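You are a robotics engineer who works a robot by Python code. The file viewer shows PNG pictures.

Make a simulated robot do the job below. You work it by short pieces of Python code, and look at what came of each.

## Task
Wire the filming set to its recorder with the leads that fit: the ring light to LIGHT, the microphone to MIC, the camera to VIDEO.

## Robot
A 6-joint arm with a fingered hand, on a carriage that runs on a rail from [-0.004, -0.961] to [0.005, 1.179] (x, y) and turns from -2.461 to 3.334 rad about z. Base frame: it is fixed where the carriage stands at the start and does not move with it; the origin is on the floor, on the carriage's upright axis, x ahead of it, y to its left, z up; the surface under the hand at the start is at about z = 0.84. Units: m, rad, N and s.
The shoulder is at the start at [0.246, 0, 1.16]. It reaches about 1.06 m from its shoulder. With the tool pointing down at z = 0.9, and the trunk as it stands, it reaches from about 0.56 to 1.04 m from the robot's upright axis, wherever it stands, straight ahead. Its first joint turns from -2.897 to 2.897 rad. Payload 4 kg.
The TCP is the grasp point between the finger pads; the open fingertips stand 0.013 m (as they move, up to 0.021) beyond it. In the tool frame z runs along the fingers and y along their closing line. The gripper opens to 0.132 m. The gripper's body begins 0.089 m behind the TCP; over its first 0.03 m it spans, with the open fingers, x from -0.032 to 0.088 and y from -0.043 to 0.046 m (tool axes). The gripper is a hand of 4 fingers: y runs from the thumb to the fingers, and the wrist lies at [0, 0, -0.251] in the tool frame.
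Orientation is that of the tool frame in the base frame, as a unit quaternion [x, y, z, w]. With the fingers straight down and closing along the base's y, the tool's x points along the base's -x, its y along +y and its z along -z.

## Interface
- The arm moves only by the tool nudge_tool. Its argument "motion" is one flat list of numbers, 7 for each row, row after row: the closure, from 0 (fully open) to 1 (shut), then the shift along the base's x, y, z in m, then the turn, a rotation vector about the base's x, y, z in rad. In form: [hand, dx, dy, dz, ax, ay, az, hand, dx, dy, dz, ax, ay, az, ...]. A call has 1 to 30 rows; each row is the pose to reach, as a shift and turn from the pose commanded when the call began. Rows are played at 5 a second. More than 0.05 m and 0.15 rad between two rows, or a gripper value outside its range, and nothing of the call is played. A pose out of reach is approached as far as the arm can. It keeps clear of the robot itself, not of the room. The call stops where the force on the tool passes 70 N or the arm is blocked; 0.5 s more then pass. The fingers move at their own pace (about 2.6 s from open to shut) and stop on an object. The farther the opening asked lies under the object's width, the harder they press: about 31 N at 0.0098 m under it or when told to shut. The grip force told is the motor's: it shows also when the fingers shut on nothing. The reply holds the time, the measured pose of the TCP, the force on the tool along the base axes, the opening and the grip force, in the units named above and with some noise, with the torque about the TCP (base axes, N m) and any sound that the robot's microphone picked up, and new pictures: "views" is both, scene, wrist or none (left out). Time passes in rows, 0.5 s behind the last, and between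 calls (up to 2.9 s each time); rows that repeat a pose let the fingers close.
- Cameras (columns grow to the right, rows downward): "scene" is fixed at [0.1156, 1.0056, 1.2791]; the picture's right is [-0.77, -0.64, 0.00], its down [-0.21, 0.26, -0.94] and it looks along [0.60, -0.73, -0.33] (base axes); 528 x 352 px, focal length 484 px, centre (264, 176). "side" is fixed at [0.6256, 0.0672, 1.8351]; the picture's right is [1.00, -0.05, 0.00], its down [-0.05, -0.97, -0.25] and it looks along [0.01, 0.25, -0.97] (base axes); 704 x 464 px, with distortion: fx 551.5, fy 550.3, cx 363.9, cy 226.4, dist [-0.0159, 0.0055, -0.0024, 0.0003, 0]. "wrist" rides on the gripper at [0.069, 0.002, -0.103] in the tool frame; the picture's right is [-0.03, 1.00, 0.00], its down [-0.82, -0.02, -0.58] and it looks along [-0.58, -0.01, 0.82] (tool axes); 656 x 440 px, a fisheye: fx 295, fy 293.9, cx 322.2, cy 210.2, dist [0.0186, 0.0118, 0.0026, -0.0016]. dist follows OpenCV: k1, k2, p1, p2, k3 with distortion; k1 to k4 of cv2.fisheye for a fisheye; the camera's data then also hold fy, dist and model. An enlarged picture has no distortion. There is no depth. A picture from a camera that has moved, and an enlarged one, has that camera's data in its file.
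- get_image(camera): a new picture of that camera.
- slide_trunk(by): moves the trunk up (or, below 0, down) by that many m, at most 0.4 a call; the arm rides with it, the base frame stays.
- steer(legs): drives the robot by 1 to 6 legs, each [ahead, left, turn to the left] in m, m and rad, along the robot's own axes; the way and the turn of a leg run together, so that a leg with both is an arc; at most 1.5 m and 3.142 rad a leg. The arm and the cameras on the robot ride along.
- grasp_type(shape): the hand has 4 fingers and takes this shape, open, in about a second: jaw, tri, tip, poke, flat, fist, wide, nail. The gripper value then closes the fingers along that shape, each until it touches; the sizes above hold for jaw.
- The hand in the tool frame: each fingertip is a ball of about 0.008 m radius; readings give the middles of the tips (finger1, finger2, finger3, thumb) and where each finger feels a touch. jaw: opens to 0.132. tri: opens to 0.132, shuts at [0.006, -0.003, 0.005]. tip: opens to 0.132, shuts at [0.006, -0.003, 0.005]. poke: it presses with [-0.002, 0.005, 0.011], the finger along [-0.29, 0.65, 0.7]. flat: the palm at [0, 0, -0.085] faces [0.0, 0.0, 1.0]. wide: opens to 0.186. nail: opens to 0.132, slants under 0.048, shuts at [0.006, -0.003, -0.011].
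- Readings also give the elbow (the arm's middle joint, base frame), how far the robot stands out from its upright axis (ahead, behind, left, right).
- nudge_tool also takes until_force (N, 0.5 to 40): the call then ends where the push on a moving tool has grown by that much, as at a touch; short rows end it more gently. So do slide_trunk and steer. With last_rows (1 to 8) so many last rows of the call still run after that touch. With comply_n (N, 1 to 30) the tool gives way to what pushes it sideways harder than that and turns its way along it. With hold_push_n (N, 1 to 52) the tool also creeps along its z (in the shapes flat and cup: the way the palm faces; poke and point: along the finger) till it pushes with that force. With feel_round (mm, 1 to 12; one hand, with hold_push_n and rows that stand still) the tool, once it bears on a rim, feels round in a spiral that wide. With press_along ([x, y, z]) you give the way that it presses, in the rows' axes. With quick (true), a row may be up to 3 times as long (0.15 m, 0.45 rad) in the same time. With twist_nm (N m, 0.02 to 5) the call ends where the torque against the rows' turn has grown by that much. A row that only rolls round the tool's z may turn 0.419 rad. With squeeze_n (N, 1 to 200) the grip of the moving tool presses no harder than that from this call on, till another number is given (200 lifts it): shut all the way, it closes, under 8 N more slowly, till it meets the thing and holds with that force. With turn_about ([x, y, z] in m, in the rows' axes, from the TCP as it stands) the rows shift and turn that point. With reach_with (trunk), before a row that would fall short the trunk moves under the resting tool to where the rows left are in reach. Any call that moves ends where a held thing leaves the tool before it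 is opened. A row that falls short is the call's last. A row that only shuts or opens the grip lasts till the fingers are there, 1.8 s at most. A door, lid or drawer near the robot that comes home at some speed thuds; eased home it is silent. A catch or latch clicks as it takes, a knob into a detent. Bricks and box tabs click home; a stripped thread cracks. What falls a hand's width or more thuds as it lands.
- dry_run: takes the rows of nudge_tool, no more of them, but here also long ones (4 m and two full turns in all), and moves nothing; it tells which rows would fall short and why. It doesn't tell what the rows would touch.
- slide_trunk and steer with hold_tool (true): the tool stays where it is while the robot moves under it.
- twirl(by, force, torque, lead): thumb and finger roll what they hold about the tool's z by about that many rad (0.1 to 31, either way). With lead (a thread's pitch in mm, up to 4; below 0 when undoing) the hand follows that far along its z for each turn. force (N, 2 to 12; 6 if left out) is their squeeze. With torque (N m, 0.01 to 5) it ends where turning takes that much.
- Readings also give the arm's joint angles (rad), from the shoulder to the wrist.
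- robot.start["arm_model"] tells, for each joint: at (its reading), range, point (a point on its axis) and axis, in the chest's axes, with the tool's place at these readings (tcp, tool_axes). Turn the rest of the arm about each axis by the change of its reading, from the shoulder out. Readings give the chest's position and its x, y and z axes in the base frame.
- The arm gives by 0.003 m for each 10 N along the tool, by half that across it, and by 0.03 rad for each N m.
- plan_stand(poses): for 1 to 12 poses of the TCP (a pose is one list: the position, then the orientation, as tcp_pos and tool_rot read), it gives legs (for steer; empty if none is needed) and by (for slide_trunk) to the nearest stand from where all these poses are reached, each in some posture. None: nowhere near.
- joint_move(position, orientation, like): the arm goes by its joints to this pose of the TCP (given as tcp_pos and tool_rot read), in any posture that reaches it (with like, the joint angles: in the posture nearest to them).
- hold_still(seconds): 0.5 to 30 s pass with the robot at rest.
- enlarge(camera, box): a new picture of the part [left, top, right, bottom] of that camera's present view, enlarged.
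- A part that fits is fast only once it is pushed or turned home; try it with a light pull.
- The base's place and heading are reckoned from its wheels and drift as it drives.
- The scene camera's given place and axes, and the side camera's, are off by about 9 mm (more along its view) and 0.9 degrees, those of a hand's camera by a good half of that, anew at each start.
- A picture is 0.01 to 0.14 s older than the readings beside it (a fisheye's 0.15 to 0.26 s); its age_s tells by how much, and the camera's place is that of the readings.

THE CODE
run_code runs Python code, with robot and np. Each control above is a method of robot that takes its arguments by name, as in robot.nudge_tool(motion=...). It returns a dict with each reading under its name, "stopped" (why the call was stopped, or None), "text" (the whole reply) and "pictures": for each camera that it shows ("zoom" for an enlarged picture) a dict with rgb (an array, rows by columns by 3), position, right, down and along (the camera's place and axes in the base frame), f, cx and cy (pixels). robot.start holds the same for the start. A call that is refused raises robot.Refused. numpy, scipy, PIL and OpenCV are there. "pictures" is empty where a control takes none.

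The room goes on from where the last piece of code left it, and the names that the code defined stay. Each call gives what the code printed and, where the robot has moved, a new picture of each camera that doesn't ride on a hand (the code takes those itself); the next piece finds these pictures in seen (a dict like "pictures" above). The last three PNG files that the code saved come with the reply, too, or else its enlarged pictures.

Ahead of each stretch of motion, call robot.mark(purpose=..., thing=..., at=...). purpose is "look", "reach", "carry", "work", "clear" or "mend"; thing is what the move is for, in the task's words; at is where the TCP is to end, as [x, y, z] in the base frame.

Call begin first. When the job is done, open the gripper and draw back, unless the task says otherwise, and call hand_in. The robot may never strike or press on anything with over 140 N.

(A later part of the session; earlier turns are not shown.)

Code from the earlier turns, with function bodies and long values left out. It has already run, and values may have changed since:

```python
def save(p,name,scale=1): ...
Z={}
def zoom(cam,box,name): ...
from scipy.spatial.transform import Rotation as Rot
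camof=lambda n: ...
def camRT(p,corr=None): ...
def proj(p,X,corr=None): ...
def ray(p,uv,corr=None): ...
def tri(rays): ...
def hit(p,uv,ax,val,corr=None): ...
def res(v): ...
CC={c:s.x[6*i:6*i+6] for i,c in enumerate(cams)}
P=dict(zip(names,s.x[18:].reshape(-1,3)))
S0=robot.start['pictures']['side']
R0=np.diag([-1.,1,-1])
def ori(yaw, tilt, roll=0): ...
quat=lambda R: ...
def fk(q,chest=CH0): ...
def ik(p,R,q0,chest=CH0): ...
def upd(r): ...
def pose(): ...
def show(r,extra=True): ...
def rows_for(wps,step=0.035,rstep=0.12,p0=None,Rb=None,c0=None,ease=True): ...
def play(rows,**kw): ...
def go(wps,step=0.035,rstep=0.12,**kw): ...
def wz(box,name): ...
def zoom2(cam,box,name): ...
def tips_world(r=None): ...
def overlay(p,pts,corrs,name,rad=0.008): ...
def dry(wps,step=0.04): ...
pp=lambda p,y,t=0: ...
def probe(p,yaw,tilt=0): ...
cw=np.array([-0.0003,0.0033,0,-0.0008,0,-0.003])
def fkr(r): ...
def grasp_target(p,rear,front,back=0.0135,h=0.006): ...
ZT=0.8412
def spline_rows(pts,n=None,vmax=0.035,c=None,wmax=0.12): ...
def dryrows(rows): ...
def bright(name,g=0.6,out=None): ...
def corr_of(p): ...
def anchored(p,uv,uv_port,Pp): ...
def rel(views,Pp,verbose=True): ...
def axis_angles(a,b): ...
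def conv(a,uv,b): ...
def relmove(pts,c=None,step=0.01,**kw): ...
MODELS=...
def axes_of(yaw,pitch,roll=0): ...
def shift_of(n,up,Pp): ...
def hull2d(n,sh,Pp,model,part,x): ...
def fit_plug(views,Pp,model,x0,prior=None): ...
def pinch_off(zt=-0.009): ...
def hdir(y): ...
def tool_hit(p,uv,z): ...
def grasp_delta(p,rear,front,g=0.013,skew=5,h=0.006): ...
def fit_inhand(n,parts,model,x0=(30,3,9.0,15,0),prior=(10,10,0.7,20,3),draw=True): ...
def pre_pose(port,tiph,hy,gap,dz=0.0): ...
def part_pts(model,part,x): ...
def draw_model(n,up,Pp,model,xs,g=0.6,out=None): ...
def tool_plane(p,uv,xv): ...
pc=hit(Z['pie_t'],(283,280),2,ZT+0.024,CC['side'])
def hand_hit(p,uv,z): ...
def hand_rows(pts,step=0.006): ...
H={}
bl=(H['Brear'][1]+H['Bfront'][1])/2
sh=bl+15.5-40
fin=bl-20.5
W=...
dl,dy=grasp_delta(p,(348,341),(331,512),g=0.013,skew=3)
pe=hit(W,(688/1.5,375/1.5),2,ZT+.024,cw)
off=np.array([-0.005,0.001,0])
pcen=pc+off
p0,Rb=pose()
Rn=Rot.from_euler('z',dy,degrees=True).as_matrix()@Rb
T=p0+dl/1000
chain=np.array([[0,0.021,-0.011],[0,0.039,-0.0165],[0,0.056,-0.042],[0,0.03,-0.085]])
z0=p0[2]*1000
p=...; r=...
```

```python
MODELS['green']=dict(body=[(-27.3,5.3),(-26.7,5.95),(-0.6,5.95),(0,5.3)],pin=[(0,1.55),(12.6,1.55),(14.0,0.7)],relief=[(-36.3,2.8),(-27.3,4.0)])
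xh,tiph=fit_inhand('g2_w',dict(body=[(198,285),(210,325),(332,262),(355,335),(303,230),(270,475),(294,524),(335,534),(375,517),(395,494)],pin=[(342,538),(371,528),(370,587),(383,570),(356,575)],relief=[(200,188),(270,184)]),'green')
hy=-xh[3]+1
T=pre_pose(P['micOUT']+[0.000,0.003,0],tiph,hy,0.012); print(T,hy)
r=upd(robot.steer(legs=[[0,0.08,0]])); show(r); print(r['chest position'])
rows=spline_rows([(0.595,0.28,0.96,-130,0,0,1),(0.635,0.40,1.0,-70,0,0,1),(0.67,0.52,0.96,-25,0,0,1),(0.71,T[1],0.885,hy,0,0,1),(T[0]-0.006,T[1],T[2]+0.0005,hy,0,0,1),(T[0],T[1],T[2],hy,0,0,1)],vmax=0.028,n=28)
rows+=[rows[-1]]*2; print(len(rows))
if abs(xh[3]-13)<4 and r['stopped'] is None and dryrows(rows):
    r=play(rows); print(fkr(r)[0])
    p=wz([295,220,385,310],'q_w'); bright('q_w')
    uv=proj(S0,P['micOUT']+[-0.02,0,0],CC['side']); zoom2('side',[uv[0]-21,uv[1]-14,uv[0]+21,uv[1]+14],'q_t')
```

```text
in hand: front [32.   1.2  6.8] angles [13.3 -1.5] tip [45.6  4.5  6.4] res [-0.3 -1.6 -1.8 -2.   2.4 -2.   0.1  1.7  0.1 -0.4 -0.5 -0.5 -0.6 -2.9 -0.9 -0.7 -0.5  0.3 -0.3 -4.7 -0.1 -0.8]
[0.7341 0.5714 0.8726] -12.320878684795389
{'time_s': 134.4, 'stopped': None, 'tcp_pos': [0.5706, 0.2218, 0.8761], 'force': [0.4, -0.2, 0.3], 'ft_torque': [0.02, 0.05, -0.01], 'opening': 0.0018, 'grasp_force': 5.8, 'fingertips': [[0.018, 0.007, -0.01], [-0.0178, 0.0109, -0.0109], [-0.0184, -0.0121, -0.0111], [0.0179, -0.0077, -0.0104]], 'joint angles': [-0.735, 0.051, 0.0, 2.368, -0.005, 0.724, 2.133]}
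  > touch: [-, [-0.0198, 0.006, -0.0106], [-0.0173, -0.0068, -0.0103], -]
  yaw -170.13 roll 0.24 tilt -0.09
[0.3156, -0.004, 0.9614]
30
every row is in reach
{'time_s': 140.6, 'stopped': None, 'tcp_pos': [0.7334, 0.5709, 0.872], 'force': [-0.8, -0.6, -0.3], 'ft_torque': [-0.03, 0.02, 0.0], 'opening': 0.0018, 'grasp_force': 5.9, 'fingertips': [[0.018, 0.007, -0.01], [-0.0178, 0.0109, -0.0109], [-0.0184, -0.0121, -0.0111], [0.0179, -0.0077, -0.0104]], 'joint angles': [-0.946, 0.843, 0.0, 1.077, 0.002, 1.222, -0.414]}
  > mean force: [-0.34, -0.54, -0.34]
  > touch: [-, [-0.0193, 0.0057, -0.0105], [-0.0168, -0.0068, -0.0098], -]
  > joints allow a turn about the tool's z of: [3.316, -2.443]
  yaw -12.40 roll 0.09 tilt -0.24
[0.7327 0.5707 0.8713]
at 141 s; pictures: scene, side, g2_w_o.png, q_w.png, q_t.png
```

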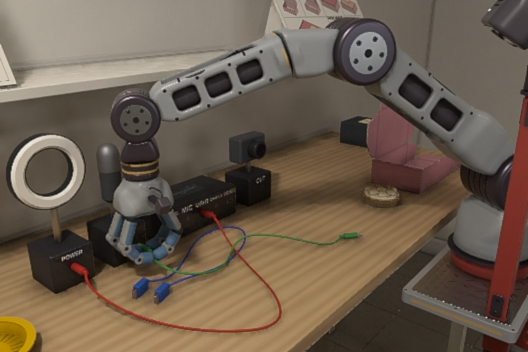

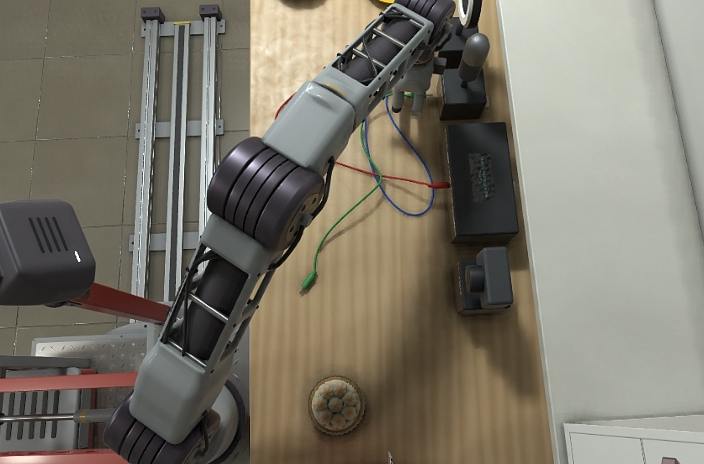

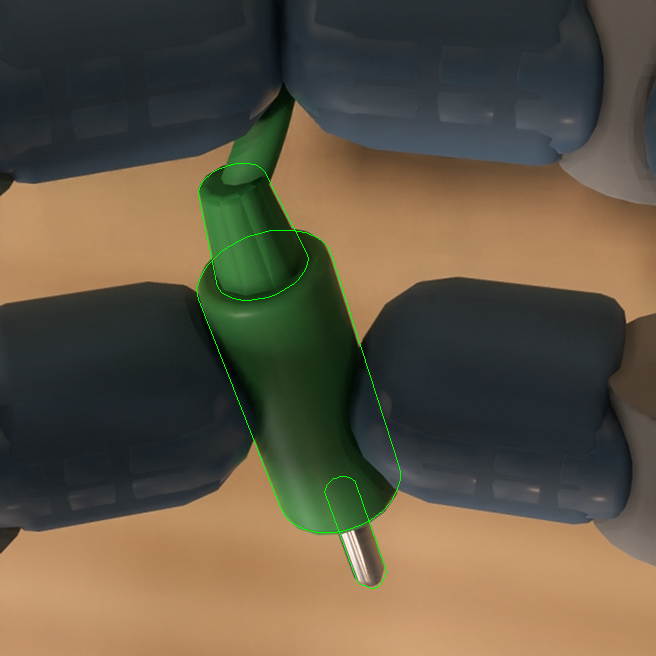

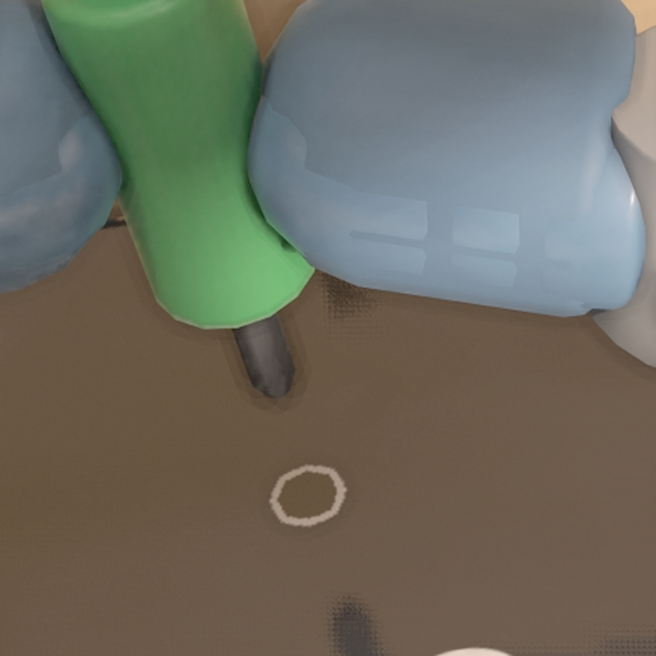

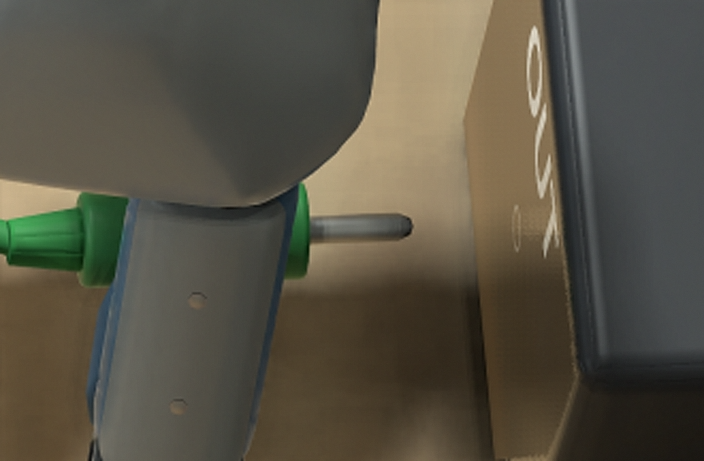

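```python
V={'q_w':((308.5,495.5),dict(body=[(45,12),(247,15),(262,65),(130,235),(160,305),(212,328),(270,316),(312,274)],pin=[(238,340),(281,330),(274,398),(294,375),(252,380)],m_pin=[(346,596),(331,630),(369,630)])),
   'q_t':((517,228),dict(body=[(100,194),(100,286),(79,240),(309,230),(298,279)],pin=[(340,215.5),(340,241.5),(395,213.5),(395,239.5),(412,226)]))}
x,tip=fit_plug(V,P['micOUT'],'green',[-26,0,0,0,0],prior=[10,10,10,10,5])
for n in V: draw_model(n,V[n][0],P['micOUT'],'green',[x])
```

```text
front [-26.54   0.37   1.58] angles [ 0.37 -3.11] TIP [-12.56   0.45   0.82] res px [-4.1 -2.1 -2.5 -1.7 -0.8  0.9  2.6  1.2 -0.6  0.2 -1.4 -1.9 -0.2  1.5  3.5 -5.9 -7.2  0.3  0.3 -3.5 -0.6  0.6 -0.3  0.9 -0.6 -5.5 -0.1  0.1  0.2
  0.1 -0.9]
at 141 s; pictures: q_w_o.png, q_t_o.png
```

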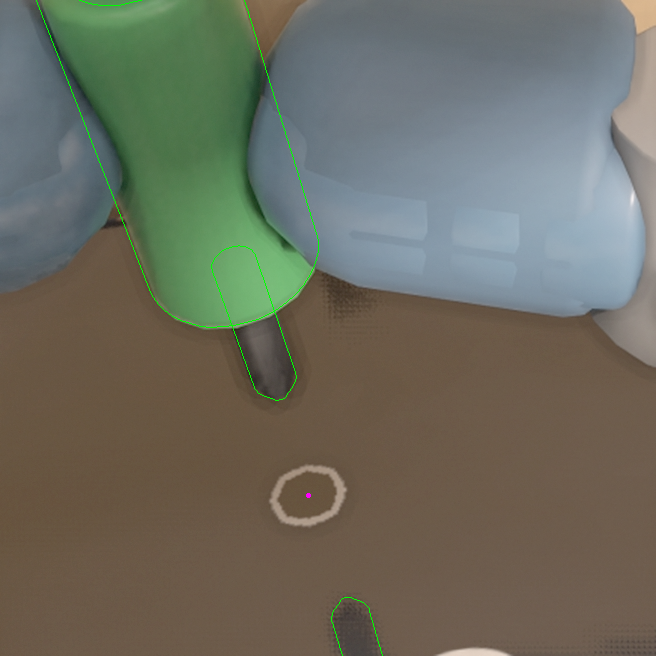

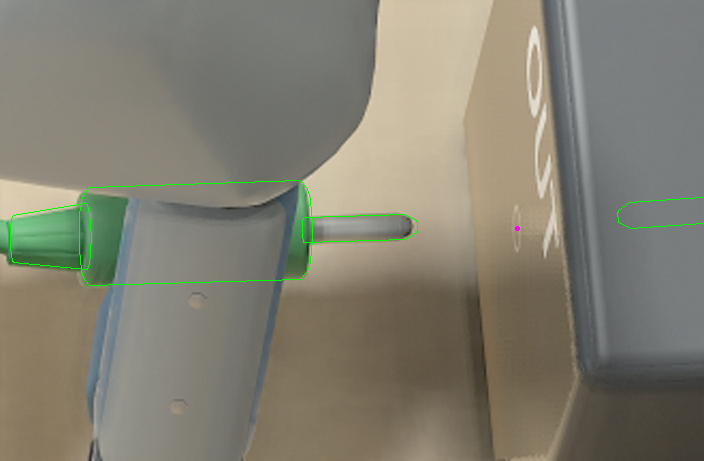

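```python
MODELS['green']=dict(body=[(-27.3,5.2),(-26.7,5.8),(-0.6,5.8),(0,5.2)],pin=[(0,1.55),(12.0,1.55),(13.4,0.7)],relief=[(-36.3,2.8),(-27.3,4.0)])
def hand_off(v):
    p0,Rb=pose(); return ((Rb@R0.T)@np.array(v)/1000).tolist()
robot.mark(purpose='work',thing='microphone lead (green), first plug into the microphone OUT',at=[0.761,0.567,0.872])
r=relmove([(7,-0.4,-0.9,0,-2.5,0,0.002),(9.5,-0.4,-0.9,0,-2.5,0,0.0015),(9.5,-0.4,-0.9,0,-2.5,0),(9.5,-0.4,-0.9,0,-2.5,0)],turn_about=hand_off(tiph))
p=wz([305,245,375,315],'q_w'); bright('q_w')
zoom2('side',[uv[0]-21,uv[1]-14,uv[0]+21,uv[1]+14],'q_t')
```

```text
{'time_s': 142.6, 'stopped': None, 'tcp_pos': [0.7419, 0.5703, 0.8703], 'force': [-0.1, -0.5, 0.3], 'ft_torque': [0.05, 0.0, -0.02], 'opening': 0.0018, 'grasp_force': 6.3, 'fingertips': [[0.018, 0.007, -0.01], [-0.0178, 0.0109, -0.0109], [-0.0184, -0.0121, -0.0111], [0.0179, -0.0077, -0.0104]], 'joint angles': [-0.948, 0.843, 0.0, 1.082, -0.037, 1.194, -0.398]}
  > mean force: [-0.48, 0.61, 0.04]
  > touch: [-, [-0.0202, 0.0057, -0.0097], [-0.0179, -0.0068, -0.01], -]
  > joints allow a turn about the tool's z of: [3.316, -2.618]
  yaw -12.39 roll 0.36 tilt 2.27
fk [0.7421 0.5706 0.8696]
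at 145 s; pictures: scene, side, q_w.png, q_t.png
```

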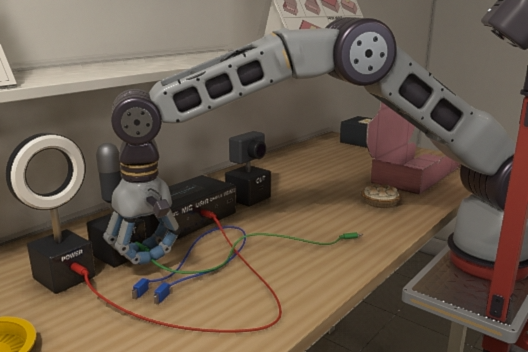

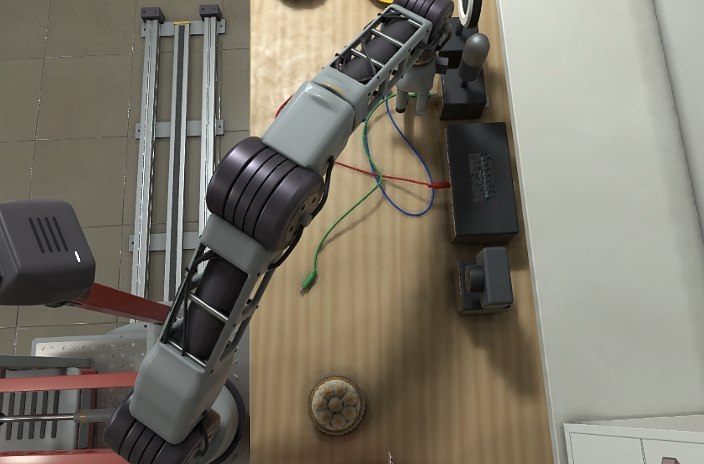

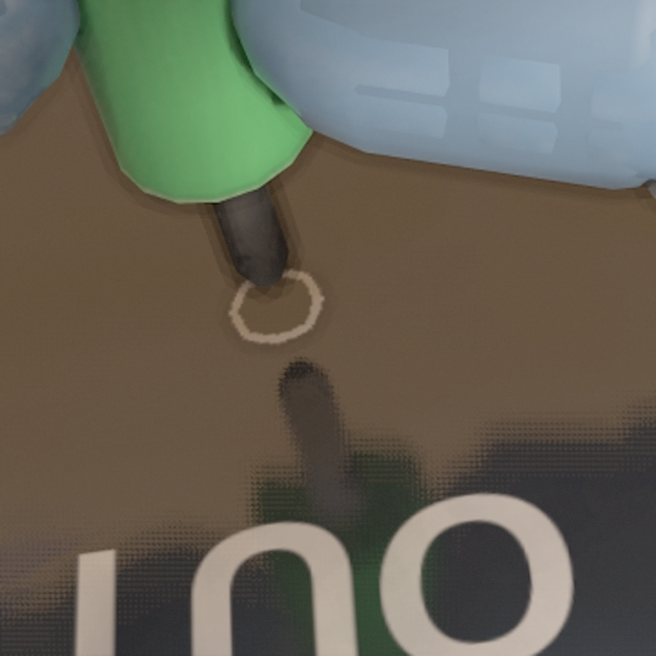

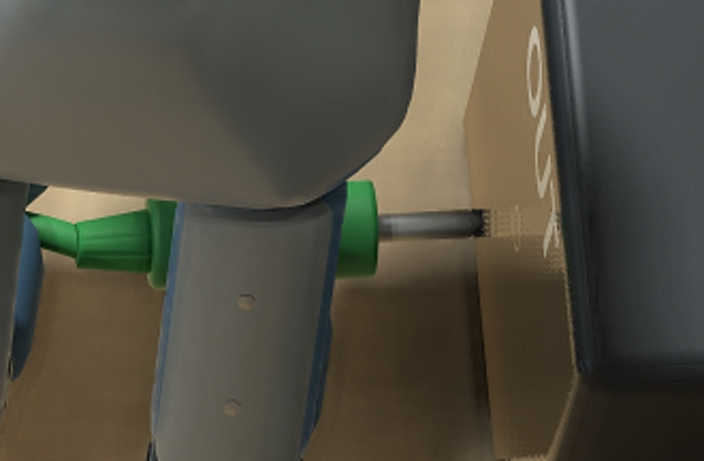

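```python
r=relmove([(1.5,-0.3,-1.6,0,0,0,0.0012),(11,-0.3,-1.7,0,0,0,0.0013)],until_force=3.5)
p=wz([305,245,375,315],'q_w'); bright('q_w')
zoom2('side',[uv[0]-21,uv[1]-14,uv[0]+21,uv[1]+14],'q_t')
```

```text
{'time_s': 150.8, 'stopped': "stopped in row 10: the force on the tool changed by as much as was asked; the commanded pose now lies on the row's line, as far along as the tool got", 'tcp_pos': [0.7512, 0.5708, 0.8683], 'force': [-1.6, -0.1, 1.7], 'ft_torque': [0.01, -0.06, -0.04], 'opening': 0.0015, 'grasp_force': 6.1, 'fingertips': [[0.018, 0.007, -0.01], [-0.0178, 0.0109, -0.0109], [-0.0184, -0.0121, -0.0111], [0.0179, -0.0077, -0.0104]], 'joint angles': [-0.937, 0.86, 0.0, 1.054, -0.037, 1.203, -0.407]}
  > touch: [-, [-0.0191, 0.0062, -0.01], [-0.0172, -0.0072, -0.0103], -]
  > joints allow a turn about the tool's z of: [3.316, -2.618]
  > stopped in row 10: the force on the tool changed by as much as was asked; the commanded pose now lies on the row's line, as far along as the tool got
  yaw -12.39 roll 0.60 tilt 2.36
fk [0.7517 0.5703 0.8678]
at 151 s; pictures: scene, side, q_w.png, q_t.png
```

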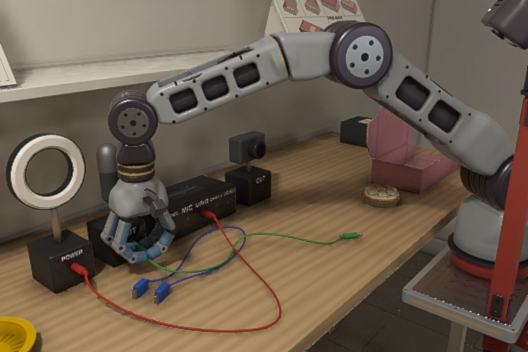

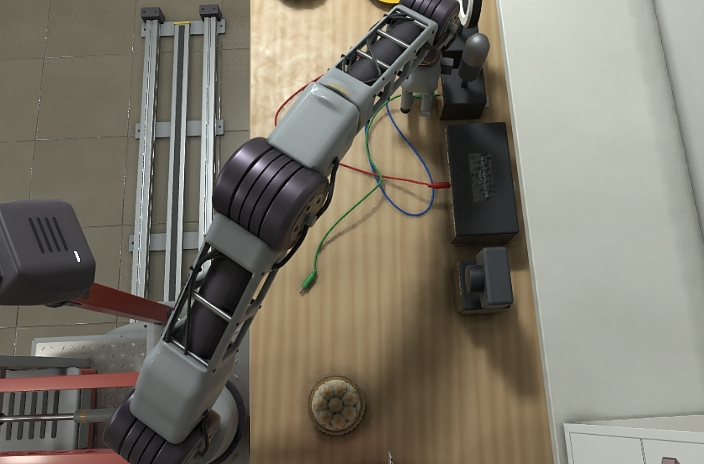

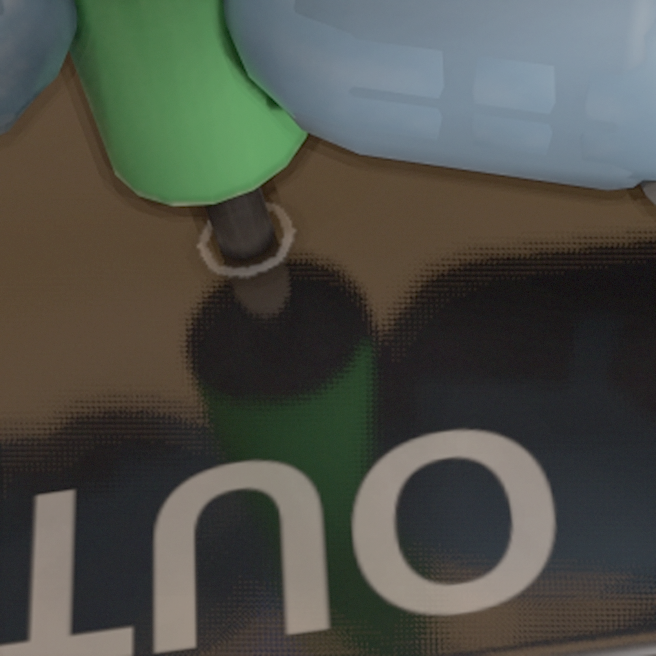

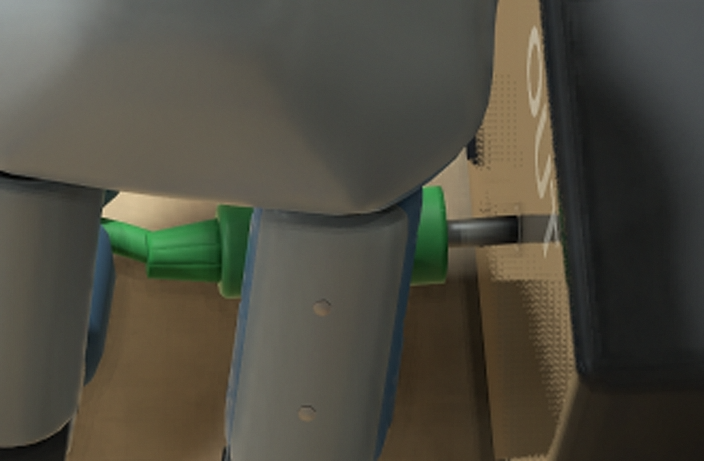

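```python
r=relmove([(3.5,2.2,0.6,0,0,8,0.0008),(3.5,2.2,0.6,0,0,8)],until_force=8,squeeze_n=8,turn_about=pinch_off())
p=wz([285,200,385,300],'q_w'); bright('q_w')
zoom2('side',[uv[0]-21,uv[1]-14,uv[0]+21,uv[1]+14],'q_t')
```

```text
{'time_s': 152.4, 'stopped': None, 'tcp_pos': [0.7543, 0.5697, 0.8677], 'force': [-4.0, -2.7, 1.5], 'ft_torque': [0.0, -0.08, -0.12], 'opening': 0.0013, 'grasp_force': 7.9, 'fingertips': [[0.018, 0.007, -0.01], [-0.018, 0.0103, -0.0115], [-0.0189, -0.013, -0.0105], [0.0179, -0.0077, -0.0104]], 'joint angles': [-0.934, 0.857, 0.0, 1.059, -0.038, 1.194, -0.545]}
  > touch: [-, [-0.0197, 0.0041, -0.009], [-0.018, -0.0082, -0.0106], -]
  > joints allow a turn about the tool's z of: [3.491, -2.443]
  yaw -4.80 roll 0.46 tilt 2.73
fk [0.7541 0.5696 0.8683]
at 152 s; pictures: scene, side, q_w.png, q_t.png
```

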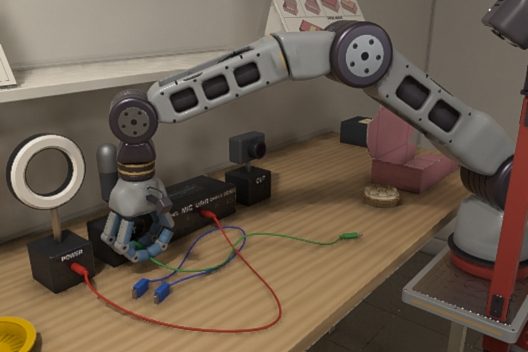

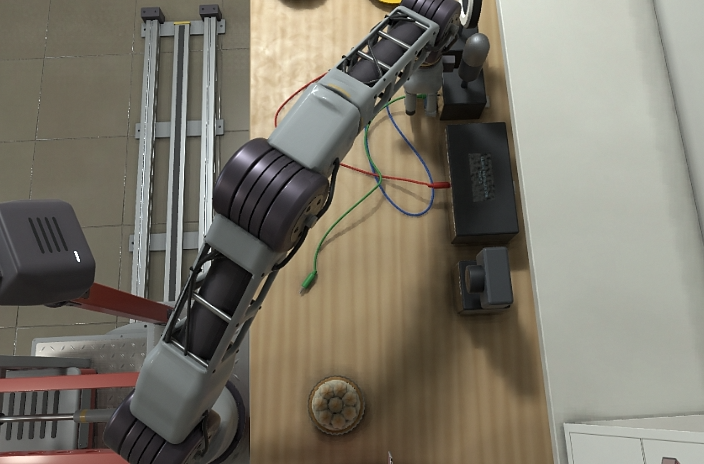

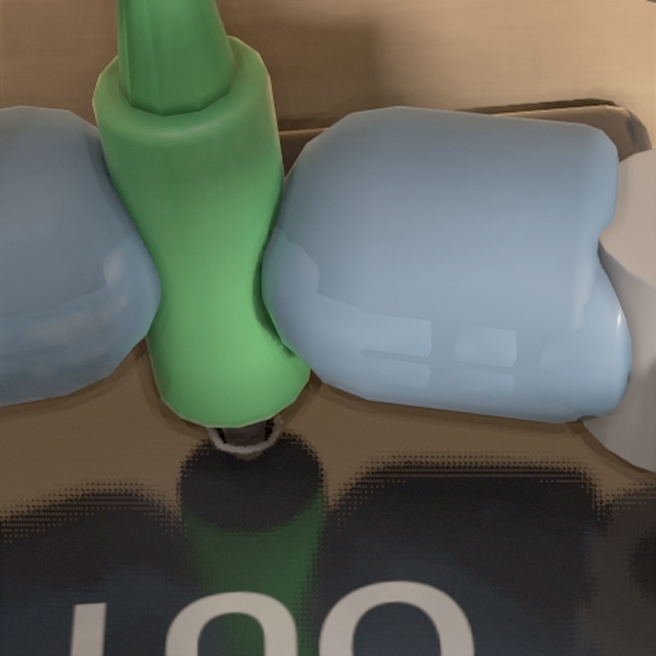

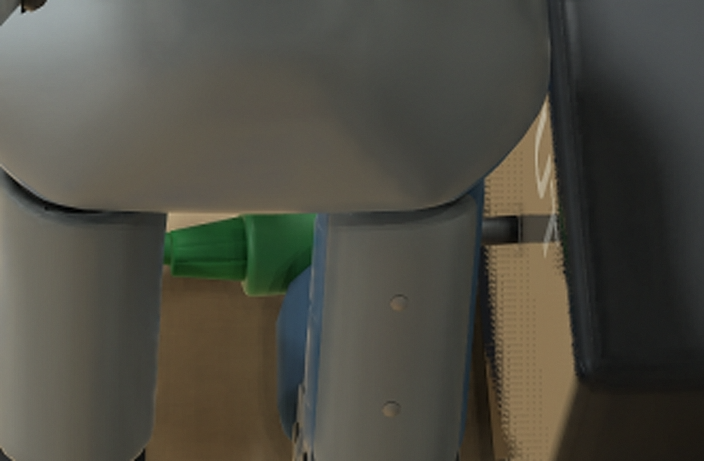

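```python
r=relmove([(0,0,0.2),(8.5,-0.7,0.6,0,0,2.5,0.001),(8.5,-0.7,0.6,0,0,2.5)],until_force=11,squeeze_n=18,turn_about=pinch_off())
p=wz([285,200,385,300],'q_w'); bright('q_w')
zoom2('scene',[90,130,200,265],'s')
```

```text
{'time_s': 154.8, 'stopped': None, 'tcp_pos': [0.7619, 0.5692, 0.8683], 'force': [-9.7, -3.6, 0.7], 'ft_torque': [0.0, -0.1, -0.14], 'opening': 0.0, 'grasp_force': 18.2, 'fingertips': [[0.018, 0.007, -0.01], [-0.0177, 0.0084, -0.0121], [-0.0173, -0.013, -0.0119], [0.0179, -0.0069, -0.0098]], 'joint angles': [-0.925, 0.873, 0.0, 1.03, -0.037, 1.213, -0.604]}
  > touch: [-, [-0.0197, 0.003, -0.0079], [-0.0188, -0.0082, -0.0095], -]
  > joints allow a turn about the tool's z of: [3.491, -2.269]
  > heard: snap
  yaw -1.94 roll 0.27 tilt 2.40
fk [0.7612 0.5685 0.8675]
at 155 s; pictures: scene, side, q_w.png, s.png
```

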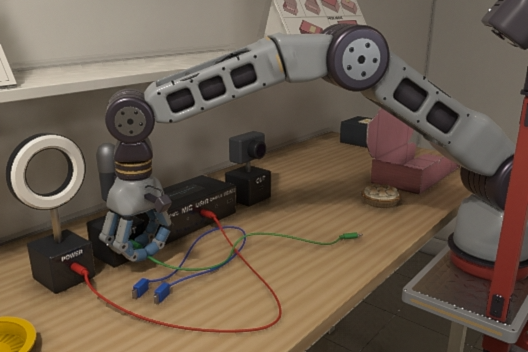

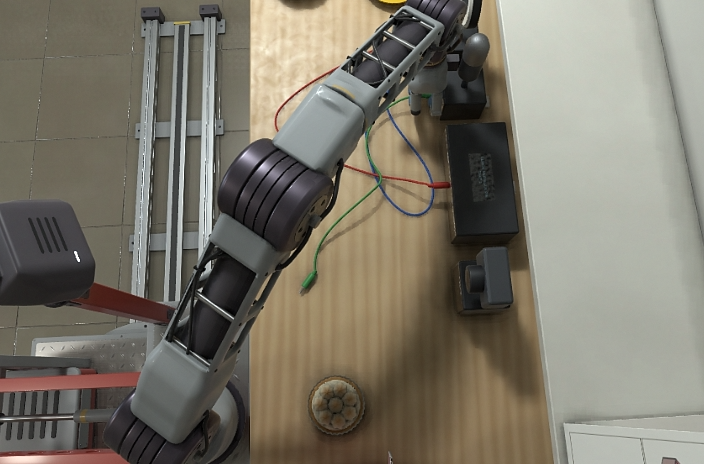

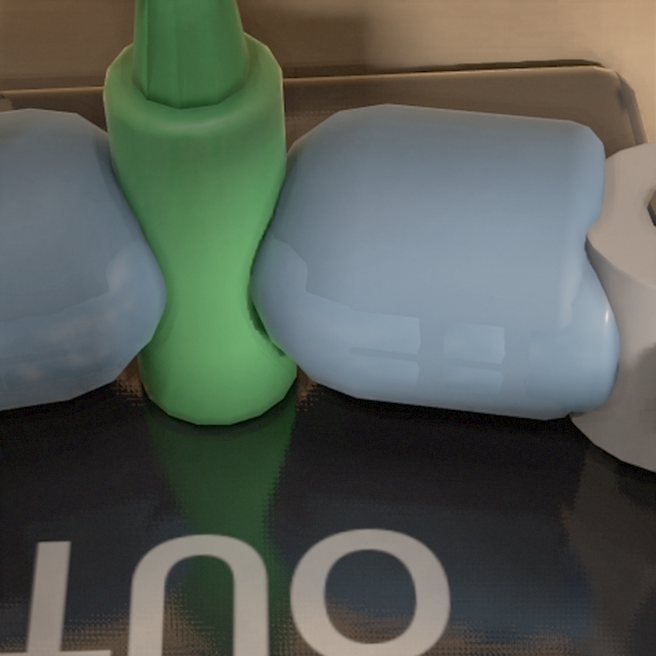

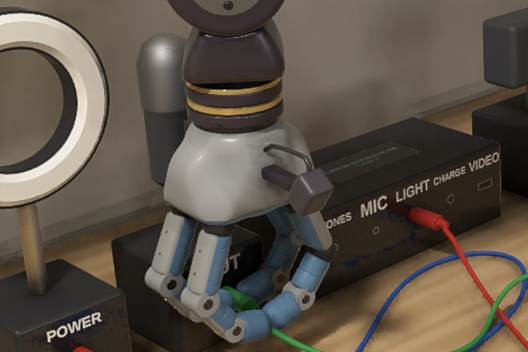

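```python
r=relmove([(-5.0,-1.2,0,0,0,0,0.0013),(-5.0,-1.2,0),(-5.0,-1.2,0)])
p=wz([285,200,385,300],'q_w'); bright('q_w')
zoom2('side',[270,245,360,305],'gA_t'); zoom2('scene',[310,215,370,255],'gA_s')
```

```text
{'time_s': 156.1, 'stopped': None, 'tcp_pos': [0.7609, 0.5684, 0.8689], 'force': [1.0, -2.2, -0.7], 'ft_torque': [0.05, 0.02, -0.06], 'opening': 0.0, 'grasp_force': 18.2, 'fingertips': [[0.018, 0.007, -0.01], [-0.0177, 0.0084, -0.0121], [-0.0182, -0.0123, -0.0119], [0.0179, -0.0069, -0.0098]], 'joint angles': [-0.925, 0.869, 0.0, 1.035, -0.035, 1.211, -0.604]}
  > mean force: [0.44, -1.66, -0.57]
  > touch: [-, [-0.0203, 0.0043, -0.0073], [-0.0174, -0.0072, -0.0086], -]
  > joints allow a turn about the tool's z of: [3.491, -2.269]
  yaw -1.94 roll 0.27 tilt 2.40
fk [0.7606 0.568  0.8683]
at 156 s; pictures: scene, side, q_w.png, gA_t.png, gA_s.png
```

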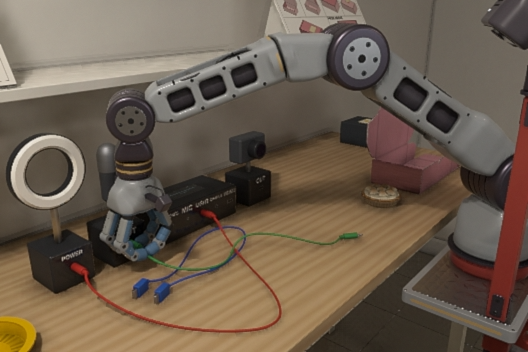

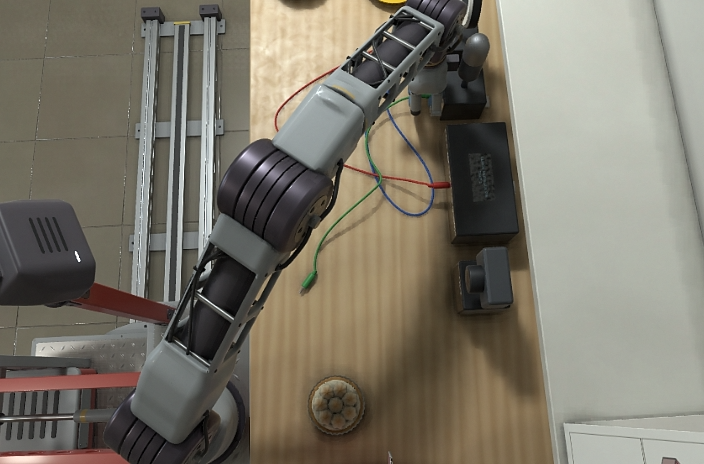

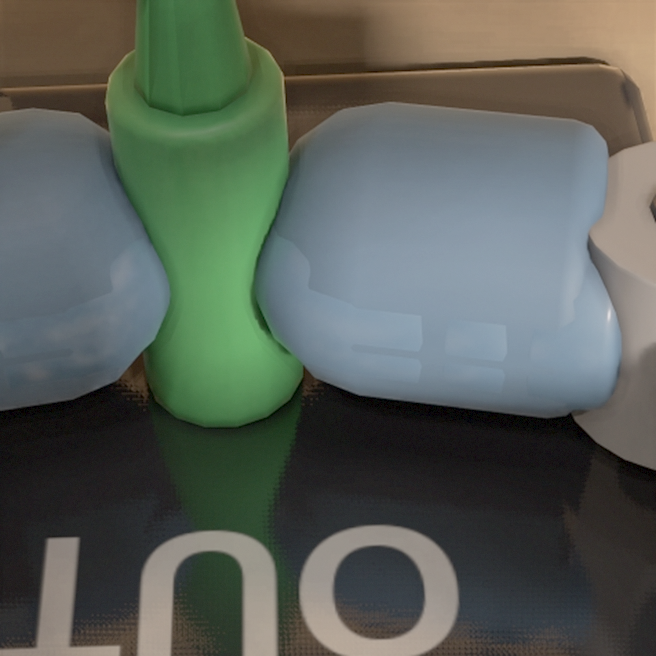

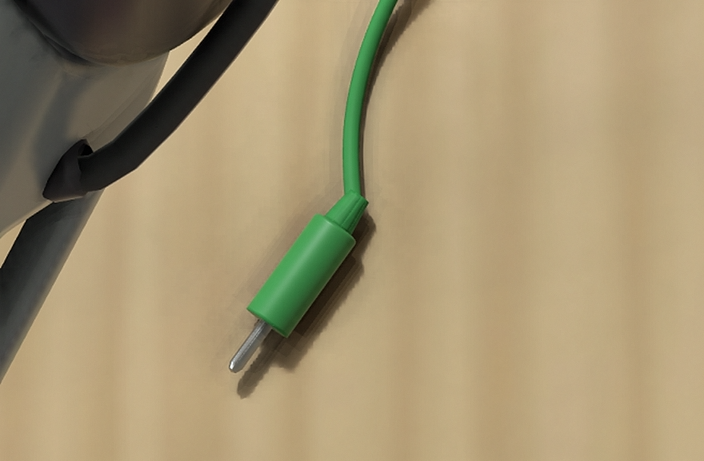

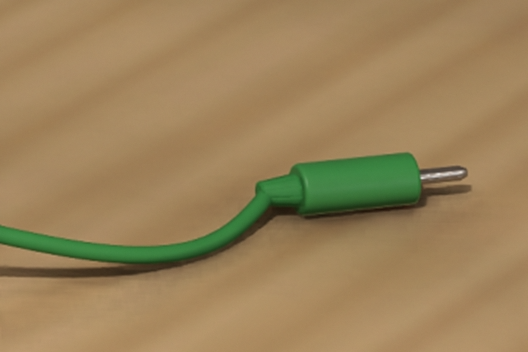

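```python
r=relmove([(-1.4,-0.3,0),(-1.4,-0.3,0),(-1.4,-0.3,0)])
p=wz([285,200,385,300],'q_w'); bright('q_w')
tl=hit(Z['gA_t'],(357,199),2,0.8473,CC['side']); tp=hit(Z['gA_t'],(233,371),2,0.8473,CC['side']); print(tl,tp,axis_angles(tl,tp))
d=(tp-tl)/np.linalg.norm(tp-tl); hy=axis_angles(tl,tp)[0]+3
tcp=tl+d*0.0233-0.018*hdir(hy)+[-0.004,0.002,0]; print(tcp,hy)
mf=[l for l in r['text'].split('\n') if l.startswith('mean force')]; print(mf)
if r['mean force'][0]>1.5 and abs(r['tcp_pos'][0]-0.7607)<0.0025:
    robot.mark(purpose='clear',thing='microphone lead (green), first plug',at=[0.74,0.565,0.92])
    r=play([[0.79,0.001,0,0,0,0,0]]*3)
    p0,_=pose()
    rows=spline_rows([(p0[0]-0.008,p0[1],0.90,-3,1,0,0.79),(0.69,0.50,0.95,-35,0,0,0.79),(0.59,0.33,0.93,-100,0,0,0.79),(tcp[0],tcp[1],0.862,hy,0,0,0.79)],vmax=0.03)
    rows+=[rows[-1]]*2; print(len(rows))
    if r['opening']>0.018 and dryrows(rows):
        robot.mark(purpose='reach',thing='microphone lead (green), second plug',at=[float(tcp[0]),float(tcp[1]),0.837])
        r=play(rows)
        p=wz([245,110,405,270],'g_w')
        zoom2('scene',[85,205,235,305],'s')
```

```text
{'time_s': 156.8, 'stopped': None, 'tcp_pos': [0.7605, 0.568, 0.869], 'force': [6.4, 0.2, -1.5], 'ft_torque': [0.02, 0.07, -0.05], 'opening': 0.0, 'grasp_force': 18.0, 'fingertips': [[0.018, 0.007, -0.01], [-0.0177, 0.0084, -0.0121], [-0.0182, -0.0123, -0.0119], [0.0179, -0.0069, -0.0098]], 'joint angles': [-0.925, 0.866, 0.0, 1.04, -0.035, 1.208, -0.606]}
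  > mean force: [5.74, 0.06, -0.42]
  > touch: [-, [-0.0205, 0.0038, -0.0084], [-0.0169, -0.0067, -0.0085], -]
  > joints allow a turn about the tool's z of: [3.491, -2.269]
  yaw -1.83 roll 0.27 tilt 2.40
fk [0.7602 0.5677 0.8685]
[0.544  0.2454 0.8473] [0.5139 0.2066 0.8473] (np.float64(-127.77902717986079), np.float64(0.0), np.float64(49.11617774407204))
[0.536  0.2438 0.8473] -124.77902717986079
['mean force: [5.74, 0.06, -0.42]']
{'time_s': 158.8, 'stopped': None, 'tcp_pos': [0.7585, 0.5684, 0.869], 'force': [0.2, -0.4, -0.5], 'ft_torque': [0.01, -0.03, -0.01], 'opening': 0.0277, 'grasp_force': 0.0, 'fingertips': [[0.0188, 0.0222, -0.01], [-0.0168, 0.022, -0.0098], [-0.0172, -0.0224, -0.0117], [0.0183, -0.0218, -0.0102]], 'joint angles': [-0.927, 0.864, 0.0, 1.044, -0.035, 1.208, -0.604]}
  > mean force: [-0.33, 0.01, -0.12]
  > joints allow a turn about the tool's z of: [3.491, -2.269]
  yaw -1.83 roll 0.15 tilt 2.40
25
every row is in reach
{'time_s': 163.9, 'stopped': None, 'tcp_pos': [0.537, 0.2433, 0.862], 'force': [-0.6, 0.1, 0.3], 'ft_torque': [0.03, -0.01, 0.0], 'opening': 0.0277, 'grasp_force': 0.1, 'fingertips': [[0.0188, 0.0222, -0.01], [-0.0168, 0.022, -0.0098], [-0.0172, -0.0224, -0.0117], [0.0183, -0.0218, -0.0102]], 'joint angles': [-0.85, 0.058, 0.0, 2.414, -0.009, 0.667, 1.461]}
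  > mean force: [-0.21, 0.31, -0.24]
  > joints allow a turn about the tool's z of: [1.571, -4.363]
  yaw -124.82 roll 0.36 tilt -0.20
at 164 s; pictures: scene, side, q_w.png, g_w.png, s.png
```

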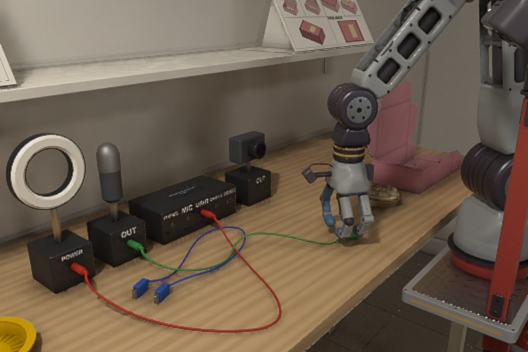

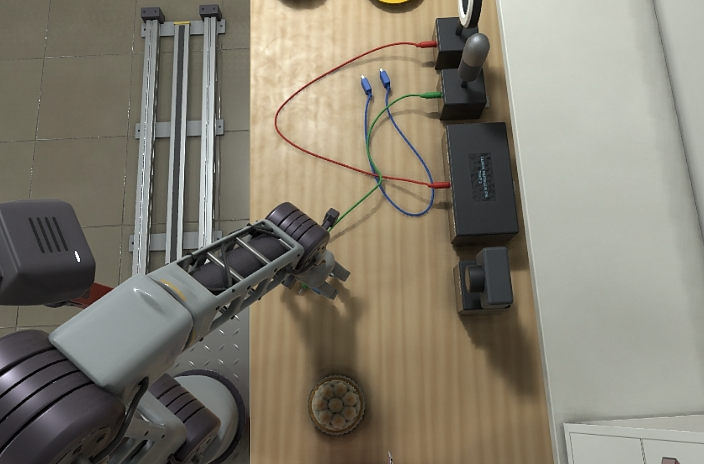

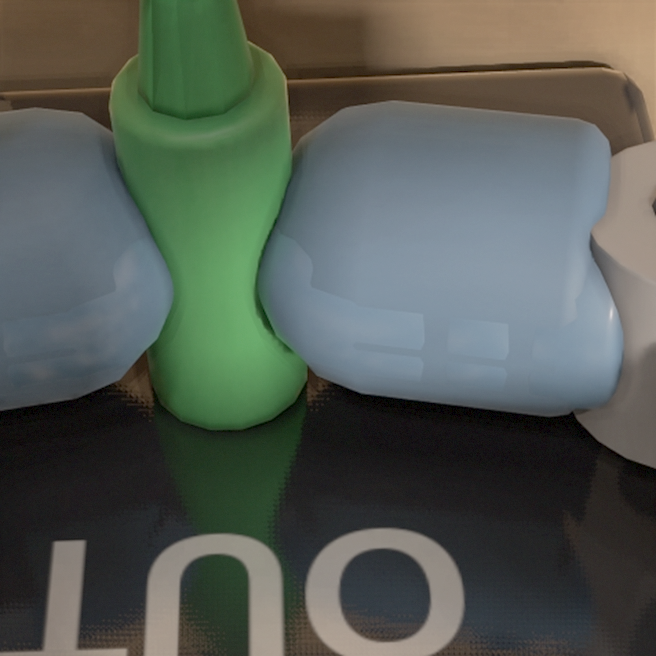

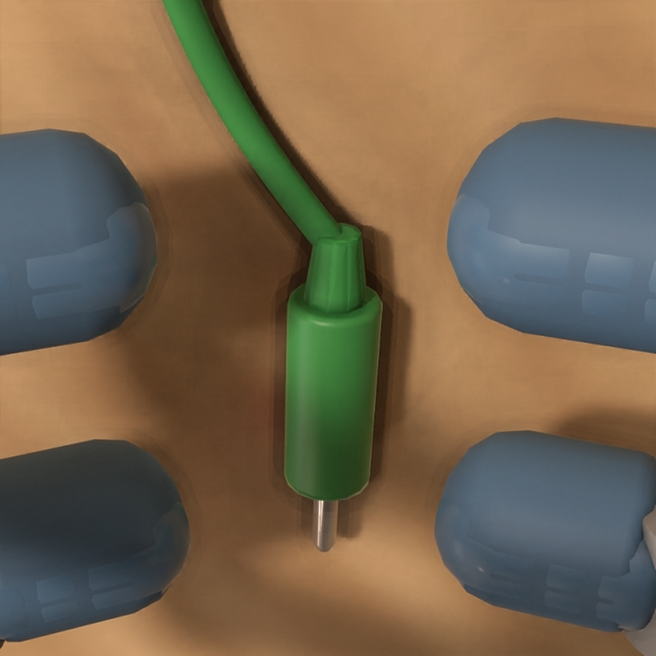

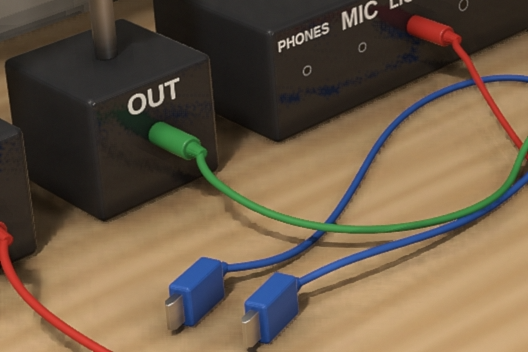

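```python
dl,dy=grasp_delta(p,(335,305),(326,477),g=0.0125,skew=-3)
dl=dl+hdir(-125-90)*1.0
z0=pose()[0][2]*1000
r=relmove([(dl[0],dl[1],845-z0,0,0,dy,0.005),(dl[0],dl[1],833-z0,0,0,dy,0.002)],until_force=3)
p=wz([245,130,405,290],'g_w')
```

```text
rear [0.5353 0.2389 0.8472] front [0.5188 0.2179 0.8472] len 26.6 yaw -128.1 delta [-0.0999 -0.8112] -0.31925605016880354
{'time_s': 166.3, 'stopped': "stopped in row 10: the force on the tool changed by as much as was asked; the commanded pose now lies on the row's line, as far along as the tool got", 'tcp_pos': [0.5363, 0.2423, 0.8363], 'force': [0.5, 0.0, 0.9], 'ft_torque': [-0.01, 0.01, -0.02], 'opening': 0.028, 'grasp_force': 0.0, 'fingertips': [[0.0181, 0.0219, -0.0108], [-0.0179, 0.0231, -0.011], [-0.0172, -0.0224, -0.0117], [0.0182, -0.0218, -0.011]], 'joint angles': [-0.85, 0.11, 0.0, 2.438, -0.01, 0.588, 1.47]}
  > touch: [-, [-0.0204, 0.0175, -0.0019], -, -]
  > joints allow a turn about the tool's z of: [1.571, -4.363]
  > stopped in row 10: the force on the tool changed by as much as was asked; the commanded pose now lies on the row's line, as far along as the tool got
  yaw -125.08 roll 0.36 tilt -0.20
fk [0.5363 0.2432 0.8378]
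at 166 s; pictures: scene, side, g_w.png
```

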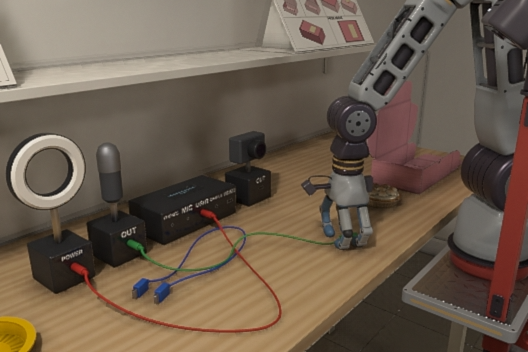

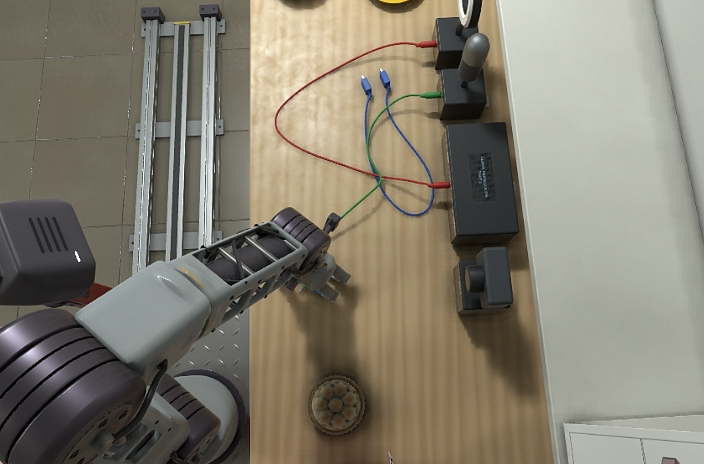

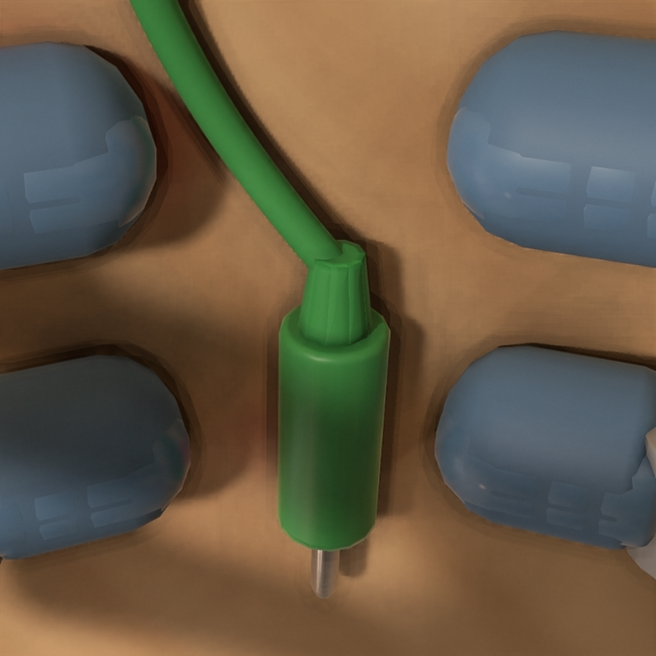

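```python
r=play([[1.0,0,0,0,0,0,0]]*7,squeeze_n=6,hold_push_n=3)
if r['grasp_force']>3:
    robot.mark(purpose='carry',thing='microphone lead (green), second plug to MIC',at=[0.735,0.425,0.872])
    r=play([[1.0,0,0,z,0,0,0] for z in (0.003,0.008,0.016,0.024,0.032,0.04)],squeeze_n=6)
    p=wz([255,160,375,290],'g2_w')
```

```text
{'time_s': 168.6, 'stopped': None, 'tcp_pos': [0.536, 0.2417, 0.8371], 'force': [0.3, 1.9, 2.3], 'ft_torque': [0.05, -0.04, 0.02], 'opening': 0.0026, 'grasp_force': 5.8, 'fingertips': [[0.0182, 0.0048, -0.0101], [-0.018, 0.0116, -0.0107], [-0.018, -0.0125, -0.011], [0.0182, -0.0099, -0.0093]], 'joint angles': [-0.848, 0.108, 0.0, 2.442, -0.01, 0.585, 1.468]}
  > mean force: [0.12, 0.13, 3.61]
  > touch: [[0.0173, 0.0056, -0.0027], [-0.0191, 0.0055, -0.0101], [-0.019, -0.0055, -0.0109], [0.0177, -0.009, -0.0034]]
  > joints allow a turn about the tool's z of: [1.571, -4.363]
  yaw -125.08 roll 0.41 tilt -0.30
{'time_s': 170.3, 'stopped': None, 'tcp_pos': [0.5368, 0.2424, 0.8767], 'force': [-0.5, -0.4, 0.0], 'ft_torque': [-0.02, -0.01, 0.04], 'opening': 0.002, 'grasp_force': 5.9, 'fingertips': [[0.0182, 0.0048, -0.0101], [-0.018, 0.0116, -0.0107], [-0.018, -0.0125, -0.011], [0.0182, -0.0099, -0.0093]], 'joint angles': [-0.848, 0.03, 0.0, 2.395, -0.009, 0.716, 1.464]}
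  > touch: [-, [-0.0177, 0.0062, -0.0089], [-0.0193, -0.0054, -0.0096], -]
  > joints allow a turn about the tool's z of: [1.571, -4.363]
  yaw -125.08 roll 0.36 tilt -0.20
at 170 s; pictures: scene, side, g2_w.png
```

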